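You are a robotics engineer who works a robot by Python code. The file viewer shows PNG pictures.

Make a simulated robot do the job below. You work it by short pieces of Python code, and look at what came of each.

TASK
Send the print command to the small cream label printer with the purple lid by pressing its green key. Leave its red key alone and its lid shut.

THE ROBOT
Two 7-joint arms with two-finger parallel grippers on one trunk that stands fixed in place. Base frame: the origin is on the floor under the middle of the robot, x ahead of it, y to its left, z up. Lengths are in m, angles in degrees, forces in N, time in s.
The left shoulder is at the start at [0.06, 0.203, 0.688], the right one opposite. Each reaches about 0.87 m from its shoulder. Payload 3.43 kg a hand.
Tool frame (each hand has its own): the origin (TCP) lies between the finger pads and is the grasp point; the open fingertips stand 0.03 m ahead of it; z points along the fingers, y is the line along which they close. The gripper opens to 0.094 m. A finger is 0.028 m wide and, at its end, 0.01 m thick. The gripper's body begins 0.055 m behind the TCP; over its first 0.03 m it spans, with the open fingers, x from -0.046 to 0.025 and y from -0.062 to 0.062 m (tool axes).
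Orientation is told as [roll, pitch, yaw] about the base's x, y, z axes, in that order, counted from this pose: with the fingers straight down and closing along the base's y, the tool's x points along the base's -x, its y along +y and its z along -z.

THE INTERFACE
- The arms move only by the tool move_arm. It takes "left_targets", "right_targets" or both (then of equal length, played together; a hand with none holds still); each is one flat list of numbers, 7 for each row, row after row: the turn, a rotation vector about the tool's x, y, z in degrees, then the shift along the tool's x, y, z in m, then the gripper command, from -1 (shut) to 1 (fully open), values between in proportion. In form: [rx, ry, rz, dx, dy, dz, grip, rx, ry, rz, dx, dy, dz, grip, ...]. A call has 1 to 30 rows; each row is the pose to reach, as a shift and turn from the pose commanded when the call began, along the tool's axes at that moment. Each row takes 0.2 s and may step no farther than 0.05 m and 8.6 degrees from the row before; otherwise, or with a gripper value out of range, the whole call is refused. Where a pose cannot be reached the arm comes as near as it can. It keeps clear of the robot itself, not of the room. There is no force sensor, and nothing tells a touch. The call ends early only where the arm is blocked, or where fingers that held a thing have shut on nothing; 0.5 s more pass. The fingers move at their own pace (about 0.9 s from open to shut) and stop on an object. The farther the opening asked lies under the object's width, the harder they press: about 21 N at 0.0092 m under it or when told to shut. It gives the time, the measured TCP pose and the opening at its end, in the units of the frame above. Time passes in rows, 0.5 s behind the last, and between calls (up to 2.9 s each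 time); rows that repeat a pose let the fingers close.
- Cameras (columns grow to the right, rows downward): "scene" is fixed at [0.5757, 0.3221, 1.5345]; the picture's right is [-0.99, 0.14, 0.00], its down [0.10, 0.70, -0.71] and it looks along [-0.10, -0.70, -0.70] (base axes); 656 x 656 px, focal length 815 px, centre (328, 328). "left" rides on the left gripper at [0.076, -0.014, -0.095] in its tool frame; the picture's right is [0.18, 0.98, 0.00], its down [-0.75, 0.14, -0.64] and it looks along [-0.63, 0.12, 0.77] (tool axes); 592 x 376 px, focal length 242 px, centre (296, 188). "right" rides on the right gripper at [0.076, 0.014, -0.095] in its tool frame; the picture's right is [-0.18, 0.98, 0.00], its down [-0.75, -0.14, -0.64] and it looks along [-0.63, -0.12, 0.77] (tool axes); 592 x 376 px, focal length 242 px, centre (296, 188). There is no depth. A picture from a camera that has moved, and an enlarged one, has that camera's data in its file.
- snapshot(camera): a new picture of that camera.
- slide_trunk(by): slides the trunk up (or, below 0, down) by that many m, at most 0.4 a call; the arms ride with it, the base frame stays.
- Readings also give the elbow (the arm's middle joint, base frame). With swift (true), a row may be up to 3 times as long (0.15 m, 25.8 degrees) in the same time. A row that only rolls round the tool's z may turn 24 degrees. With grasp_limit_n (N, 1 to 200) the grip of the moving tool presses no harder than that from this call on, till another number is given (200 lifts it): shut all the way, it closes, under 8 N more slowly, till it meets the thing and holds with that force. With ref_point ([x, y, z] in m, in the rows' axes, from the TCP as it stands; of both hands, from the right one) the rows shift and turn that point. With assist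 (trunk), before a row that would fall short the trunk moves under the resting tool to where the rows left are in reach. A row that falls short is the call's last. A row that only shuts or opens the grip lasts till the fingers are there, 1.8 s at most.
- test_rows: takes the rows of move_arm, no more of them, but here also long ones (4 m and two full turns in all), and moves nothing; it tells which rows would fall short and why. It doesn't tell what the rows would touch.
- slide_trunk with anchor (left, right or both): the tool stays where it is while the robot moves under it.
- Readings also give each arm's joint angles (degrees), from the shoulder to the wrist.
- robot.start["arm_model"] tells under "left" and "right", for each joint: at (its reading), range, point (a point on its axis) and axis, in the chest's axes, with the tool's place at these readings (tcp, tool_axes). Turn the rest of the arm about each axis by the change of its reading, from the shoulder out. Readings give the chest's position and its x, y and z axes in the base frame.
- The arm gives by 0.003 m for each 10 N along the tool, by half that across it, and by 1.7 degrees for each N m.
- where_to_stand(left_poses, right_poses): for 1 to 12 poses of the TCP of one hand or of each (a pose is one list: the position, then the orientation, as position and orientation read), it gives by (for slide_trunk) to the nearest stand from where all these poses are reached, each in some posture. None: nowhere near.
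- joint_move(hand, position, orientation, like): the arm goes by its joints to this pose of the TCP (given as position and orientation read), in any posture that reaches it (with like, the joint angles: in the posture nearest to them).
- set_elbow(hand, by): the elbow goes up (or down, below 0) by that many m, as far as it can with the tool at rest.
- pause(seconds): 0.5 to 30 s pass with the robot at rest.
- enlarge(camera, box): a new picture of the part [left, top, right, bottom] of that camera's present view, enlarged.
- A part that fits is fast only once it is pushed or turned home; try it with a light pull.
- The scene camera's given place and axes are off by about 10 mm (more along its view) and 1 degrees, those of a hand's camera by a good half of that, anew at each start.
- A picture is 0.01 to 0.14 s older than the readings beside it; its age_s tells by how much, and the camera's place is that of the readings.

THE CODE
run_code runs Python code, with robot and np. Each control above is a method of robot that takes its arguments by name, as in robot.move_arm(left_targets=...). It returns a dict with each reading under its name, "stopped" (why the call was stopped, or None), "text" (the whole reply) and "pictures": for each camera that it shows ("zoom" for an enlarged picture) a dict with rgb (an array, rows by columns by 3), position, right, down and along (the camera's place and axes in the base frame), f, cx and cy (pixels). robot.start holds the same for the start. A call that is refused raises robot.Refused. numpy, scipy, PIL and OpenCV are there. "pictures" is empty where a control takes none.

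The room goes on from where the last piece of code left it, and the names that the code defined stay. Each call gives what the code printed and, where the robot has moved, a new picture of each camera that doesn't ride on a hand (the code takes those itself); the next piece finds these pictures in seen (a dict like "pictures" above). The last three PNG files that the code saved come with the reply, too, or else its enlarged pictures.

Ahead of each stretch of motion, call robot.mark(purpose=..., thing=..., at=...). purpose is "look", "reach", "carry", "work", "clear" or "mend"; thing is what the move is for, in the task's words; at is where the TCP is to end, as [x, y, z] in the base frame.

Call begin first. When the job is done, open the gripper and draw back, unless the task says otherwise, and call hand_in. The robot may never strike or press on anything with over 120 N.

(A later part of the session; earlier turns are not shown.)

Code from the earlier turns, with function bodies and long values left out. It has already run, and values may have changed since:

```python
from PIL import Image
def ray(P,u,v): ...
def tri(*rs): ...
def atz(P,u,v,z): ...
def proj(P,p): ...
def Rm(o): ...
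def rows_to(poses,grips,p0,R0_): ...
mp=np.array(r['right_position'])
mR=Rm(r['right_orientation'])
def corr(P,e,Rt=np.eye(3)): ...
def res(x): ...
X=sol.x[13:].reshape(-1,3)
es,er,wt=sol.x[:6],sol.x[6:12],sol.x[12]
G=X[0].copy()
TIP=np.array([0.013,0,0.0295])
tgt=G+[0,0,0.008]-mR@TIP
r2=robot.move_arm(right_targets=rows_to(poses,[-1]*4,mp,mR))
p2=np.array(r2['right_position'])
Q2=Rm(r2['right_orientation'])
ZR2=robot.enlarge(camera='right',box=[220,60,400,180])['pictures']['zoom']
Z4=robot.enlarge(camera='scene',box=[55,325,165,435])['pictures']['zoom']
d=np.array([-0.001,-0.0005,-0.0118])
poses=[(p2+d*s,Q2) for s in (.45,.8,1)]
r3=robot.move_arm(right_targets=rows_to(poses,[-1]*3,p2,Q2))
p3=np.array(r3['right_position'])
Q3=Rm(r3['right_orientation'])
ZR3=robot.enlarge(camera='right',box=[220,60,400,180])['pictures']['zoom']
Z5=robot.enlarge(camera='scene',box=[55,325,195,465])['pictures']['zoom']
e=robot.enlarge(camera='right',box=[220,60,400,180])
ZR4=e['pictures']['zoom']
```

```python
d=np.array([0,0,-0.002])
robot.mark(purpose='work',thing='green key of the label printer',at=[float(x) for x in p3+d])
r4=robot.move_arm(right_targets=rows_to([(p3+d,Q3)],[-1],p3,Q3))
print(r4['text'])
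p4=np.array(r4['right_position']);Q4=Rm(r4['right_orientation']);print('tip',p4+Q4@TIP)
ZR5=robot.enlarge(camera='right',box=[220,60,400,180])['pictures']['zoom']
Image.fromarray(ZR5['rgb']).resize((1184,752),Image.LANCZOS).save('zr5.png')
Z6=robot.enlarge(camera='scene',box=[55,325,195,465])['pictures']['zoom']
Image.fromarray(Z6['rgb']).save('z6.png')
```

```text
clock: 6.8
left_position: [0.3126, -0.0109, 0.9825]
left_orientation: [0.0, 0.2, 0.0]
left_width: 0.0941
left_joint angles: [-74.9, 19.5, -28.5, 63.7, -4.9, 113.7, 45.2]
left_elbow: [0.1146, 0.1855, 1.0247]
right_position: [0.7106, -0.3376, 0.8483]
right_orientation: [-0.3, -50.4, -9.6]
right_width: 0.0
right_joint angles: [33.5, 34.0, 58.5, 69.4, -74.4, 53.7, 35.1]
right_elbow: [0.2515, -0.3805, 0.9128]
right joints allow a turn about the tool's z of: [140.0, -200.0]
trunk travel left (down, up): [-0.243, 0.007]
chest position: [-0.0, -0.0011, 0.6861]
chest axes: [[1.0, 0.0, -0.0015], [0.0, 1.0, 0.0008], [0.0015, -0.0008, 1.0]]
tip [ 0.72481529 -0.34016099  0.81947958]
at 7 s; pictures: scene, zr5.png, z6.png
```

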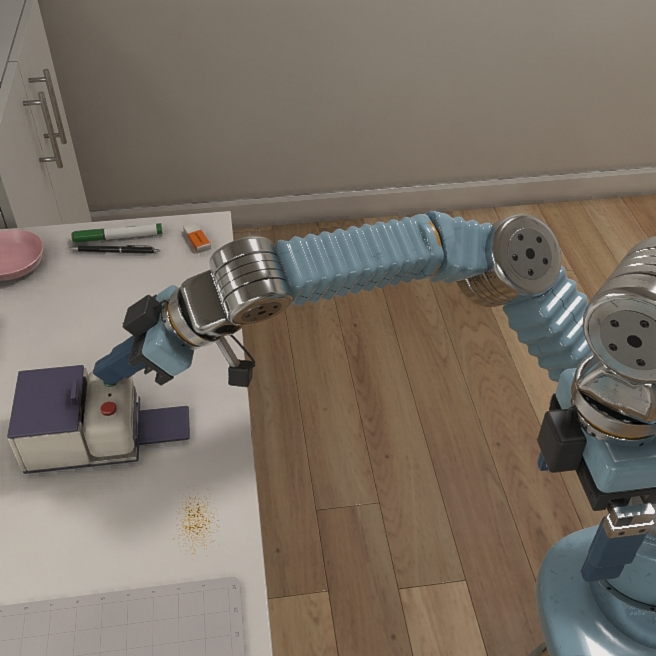

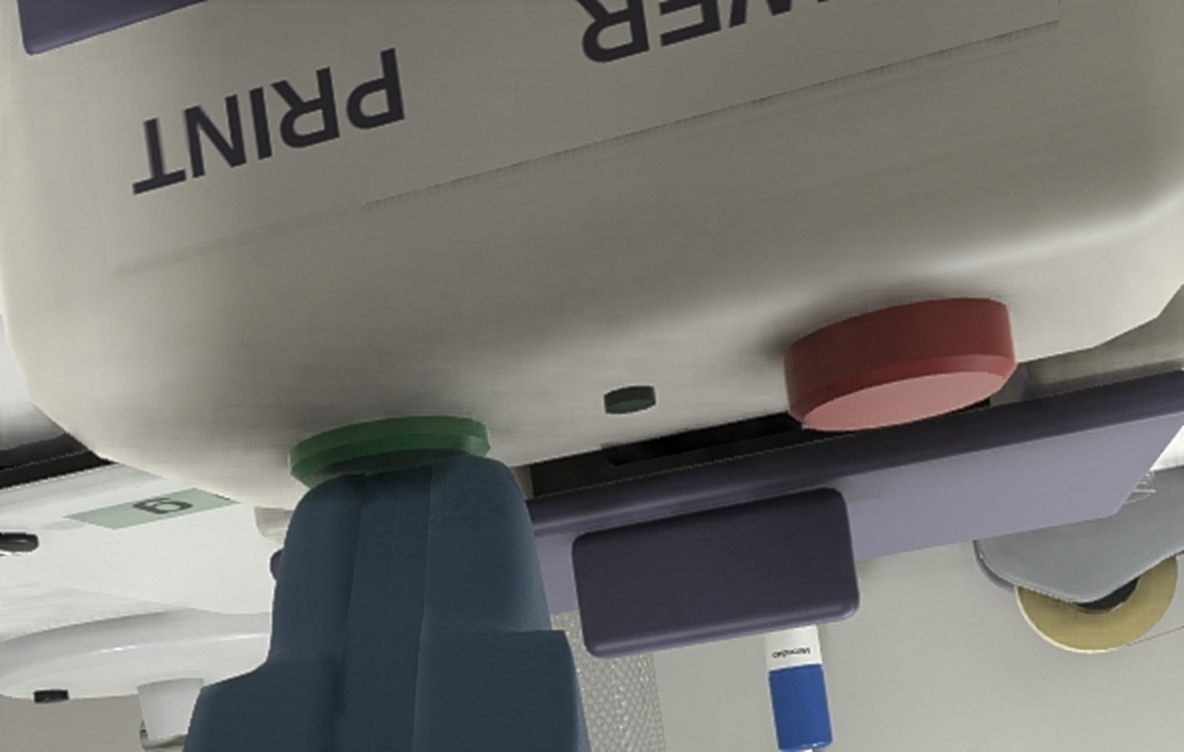

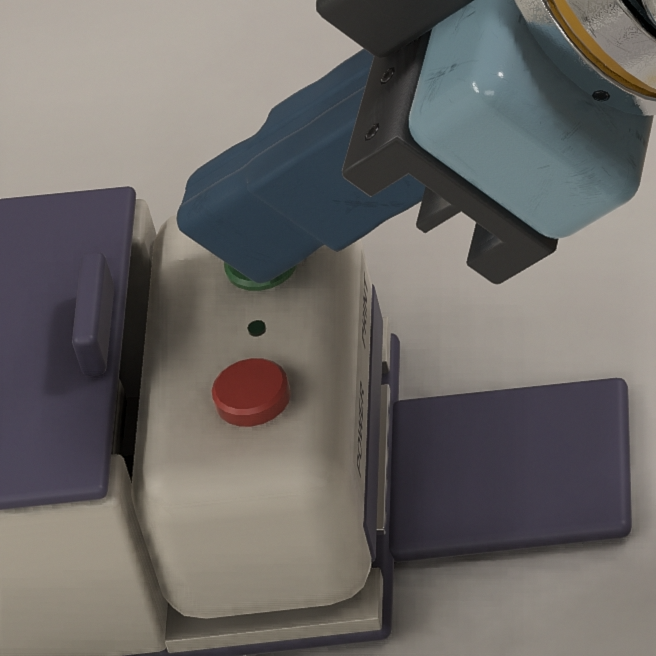

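```python
ds=[(-.001,0,.012),(-.008,.001,.03),(-.028,.004,.05),(-.06,.008,.066),(-.098,.013,.078),(-.13,.018,.086),(-.15,.021,.09),(-.157,.022,.091)]
gr=[-1,-1,-1,-.5,0,.5,1,1]
poses=[(p4+np.array(d),Q4) for d in ds]
rows=rows_to(poses,gr,p4,Q4)
t=robot.test_rows(right_targets=rows)['text'];print(t)
if 'every row' in t:
    robot.mark(purpose='clear',thing='green key of the label printer',at=[float(x) for x in poses[-1][0]])
    r5=robot.move_arm(right_targets=rows);print(r5['text'])
    Z7=robot.enlarge(camera='scene',box=[0,330,200,500])['pictures']['zoom']
    Image.fromarray(Z7['rgb']).save('z7.png')
    ZR6=robot.enlarge(camera='right',box=[220,10,420,140])['pictures']['zoom']
    Image.fromarray(ZR6['rgb'][::-1,::-1]).resize((1184,752),Image.LANCZOS).save('zr6.png')
```

```text
every row is in reach
clock: 9.1
left_position: [0.3129, -0.0109, 0.9824]
left_orientation: [0.0, 0.2, 0.0]
left_width: 0.0941
left_joint angles: [-74.8, 19.5, -28.5, 63.7, -4.9, 113.6, 45.2]
left_elbow: [0.1146, 0.1855, 1.0247]
right_position: [0.5565, -0.3159, 0.9373]
right_orientation: [-0.2, -50.1, -9.9]
right_width: 0.0934
right_joint angles: [70.6, -5.6, 73.0, 89.9, -27.9, 43.7, 17.1]
right_elbow: [0.0838, -0.2905, 1.0198]
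right joints allow a turn about the tool's z of: [210.0, -190.0]
trunk travel left (down, up): [-0.243, 0.007]
chest position: [0.0001, -0.0011, 0.6864]
chest axes: [[1.0, 0.0, -0.0016], [0.0, 1.0, 0.0008], [0.0016, -0.0008, 1.0]]
at 9 s; pictures: scene, z7.png, zr6.png
```

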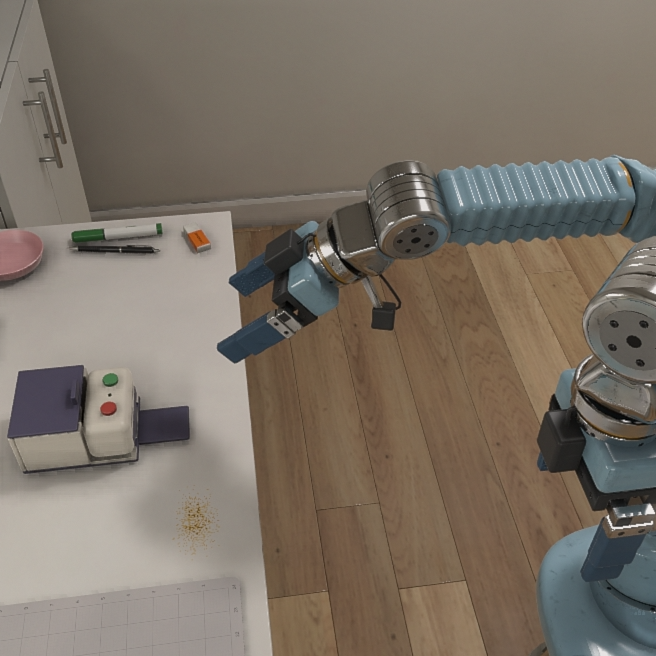

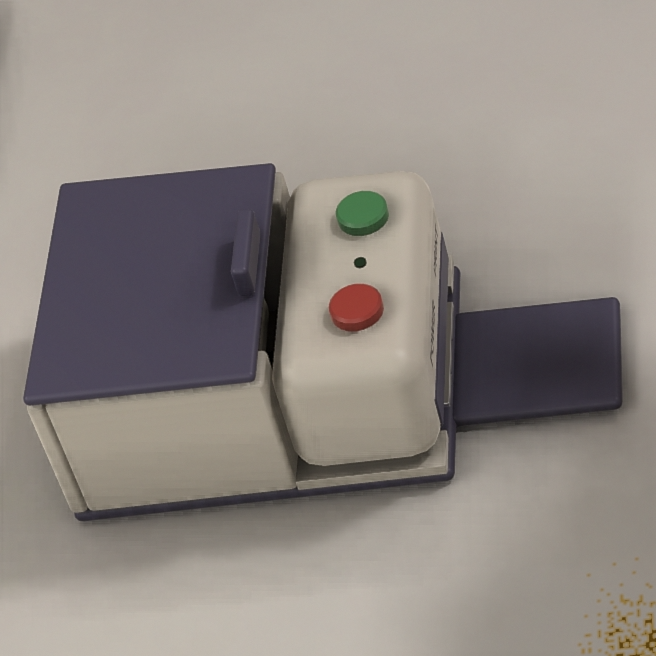

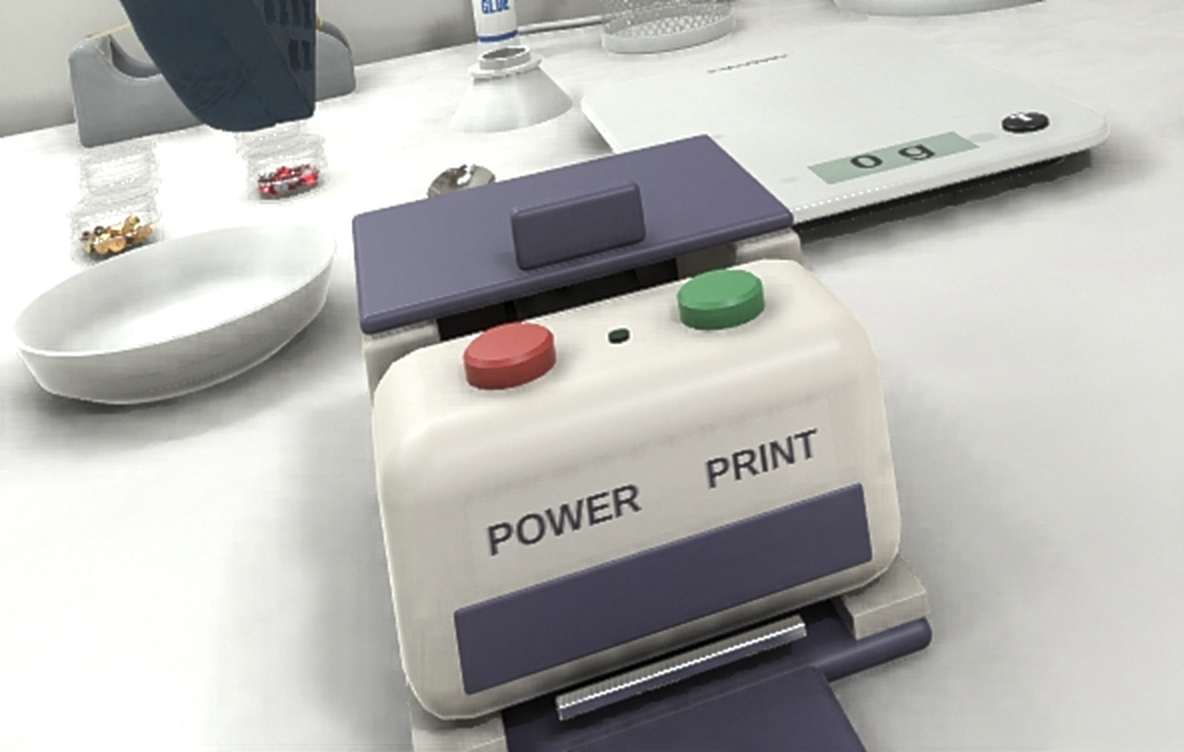

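```python
robot.pause(seconds=2)
Z8=robot.enlarge(camera='scene',box=[0,330,200,500])['pictures']['zoom']
Image.fromarray(Z8['rgb']).save('z8.png')
ims=[Image.fromarray(P['rgb'][y:y+90,x:x+130][::-1,::-1]).resize((520,360),Image.LANCZOS) for P,x,y in ((ZR2,123,130),(ZR3,136,187),(ZR5,130,190))]
Image.fromarray(np.hstack([np.array(i) for i in ims])).save('cmp.png')
```

```text
at 11 s; pictures: scene, z8.png, cmp.png
```

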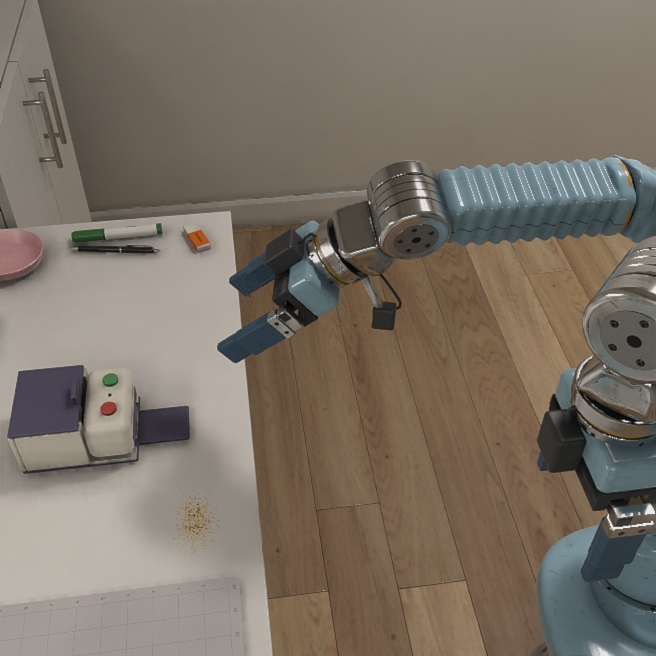

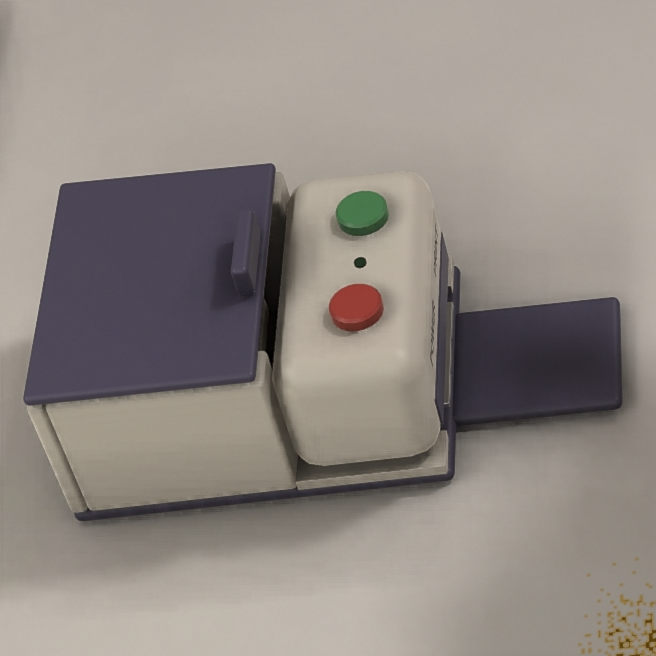

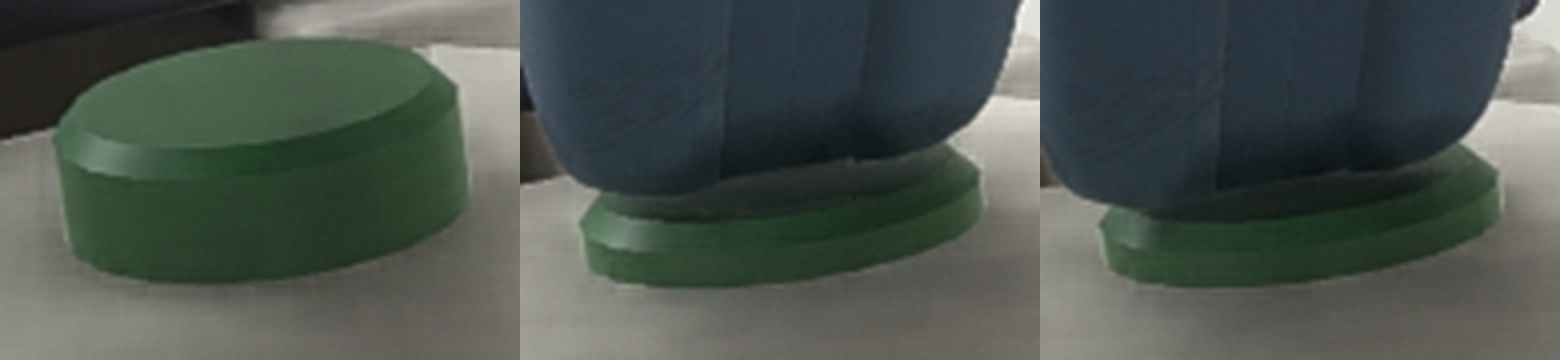

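Request:
hand_in()

```text
Handed in.
```

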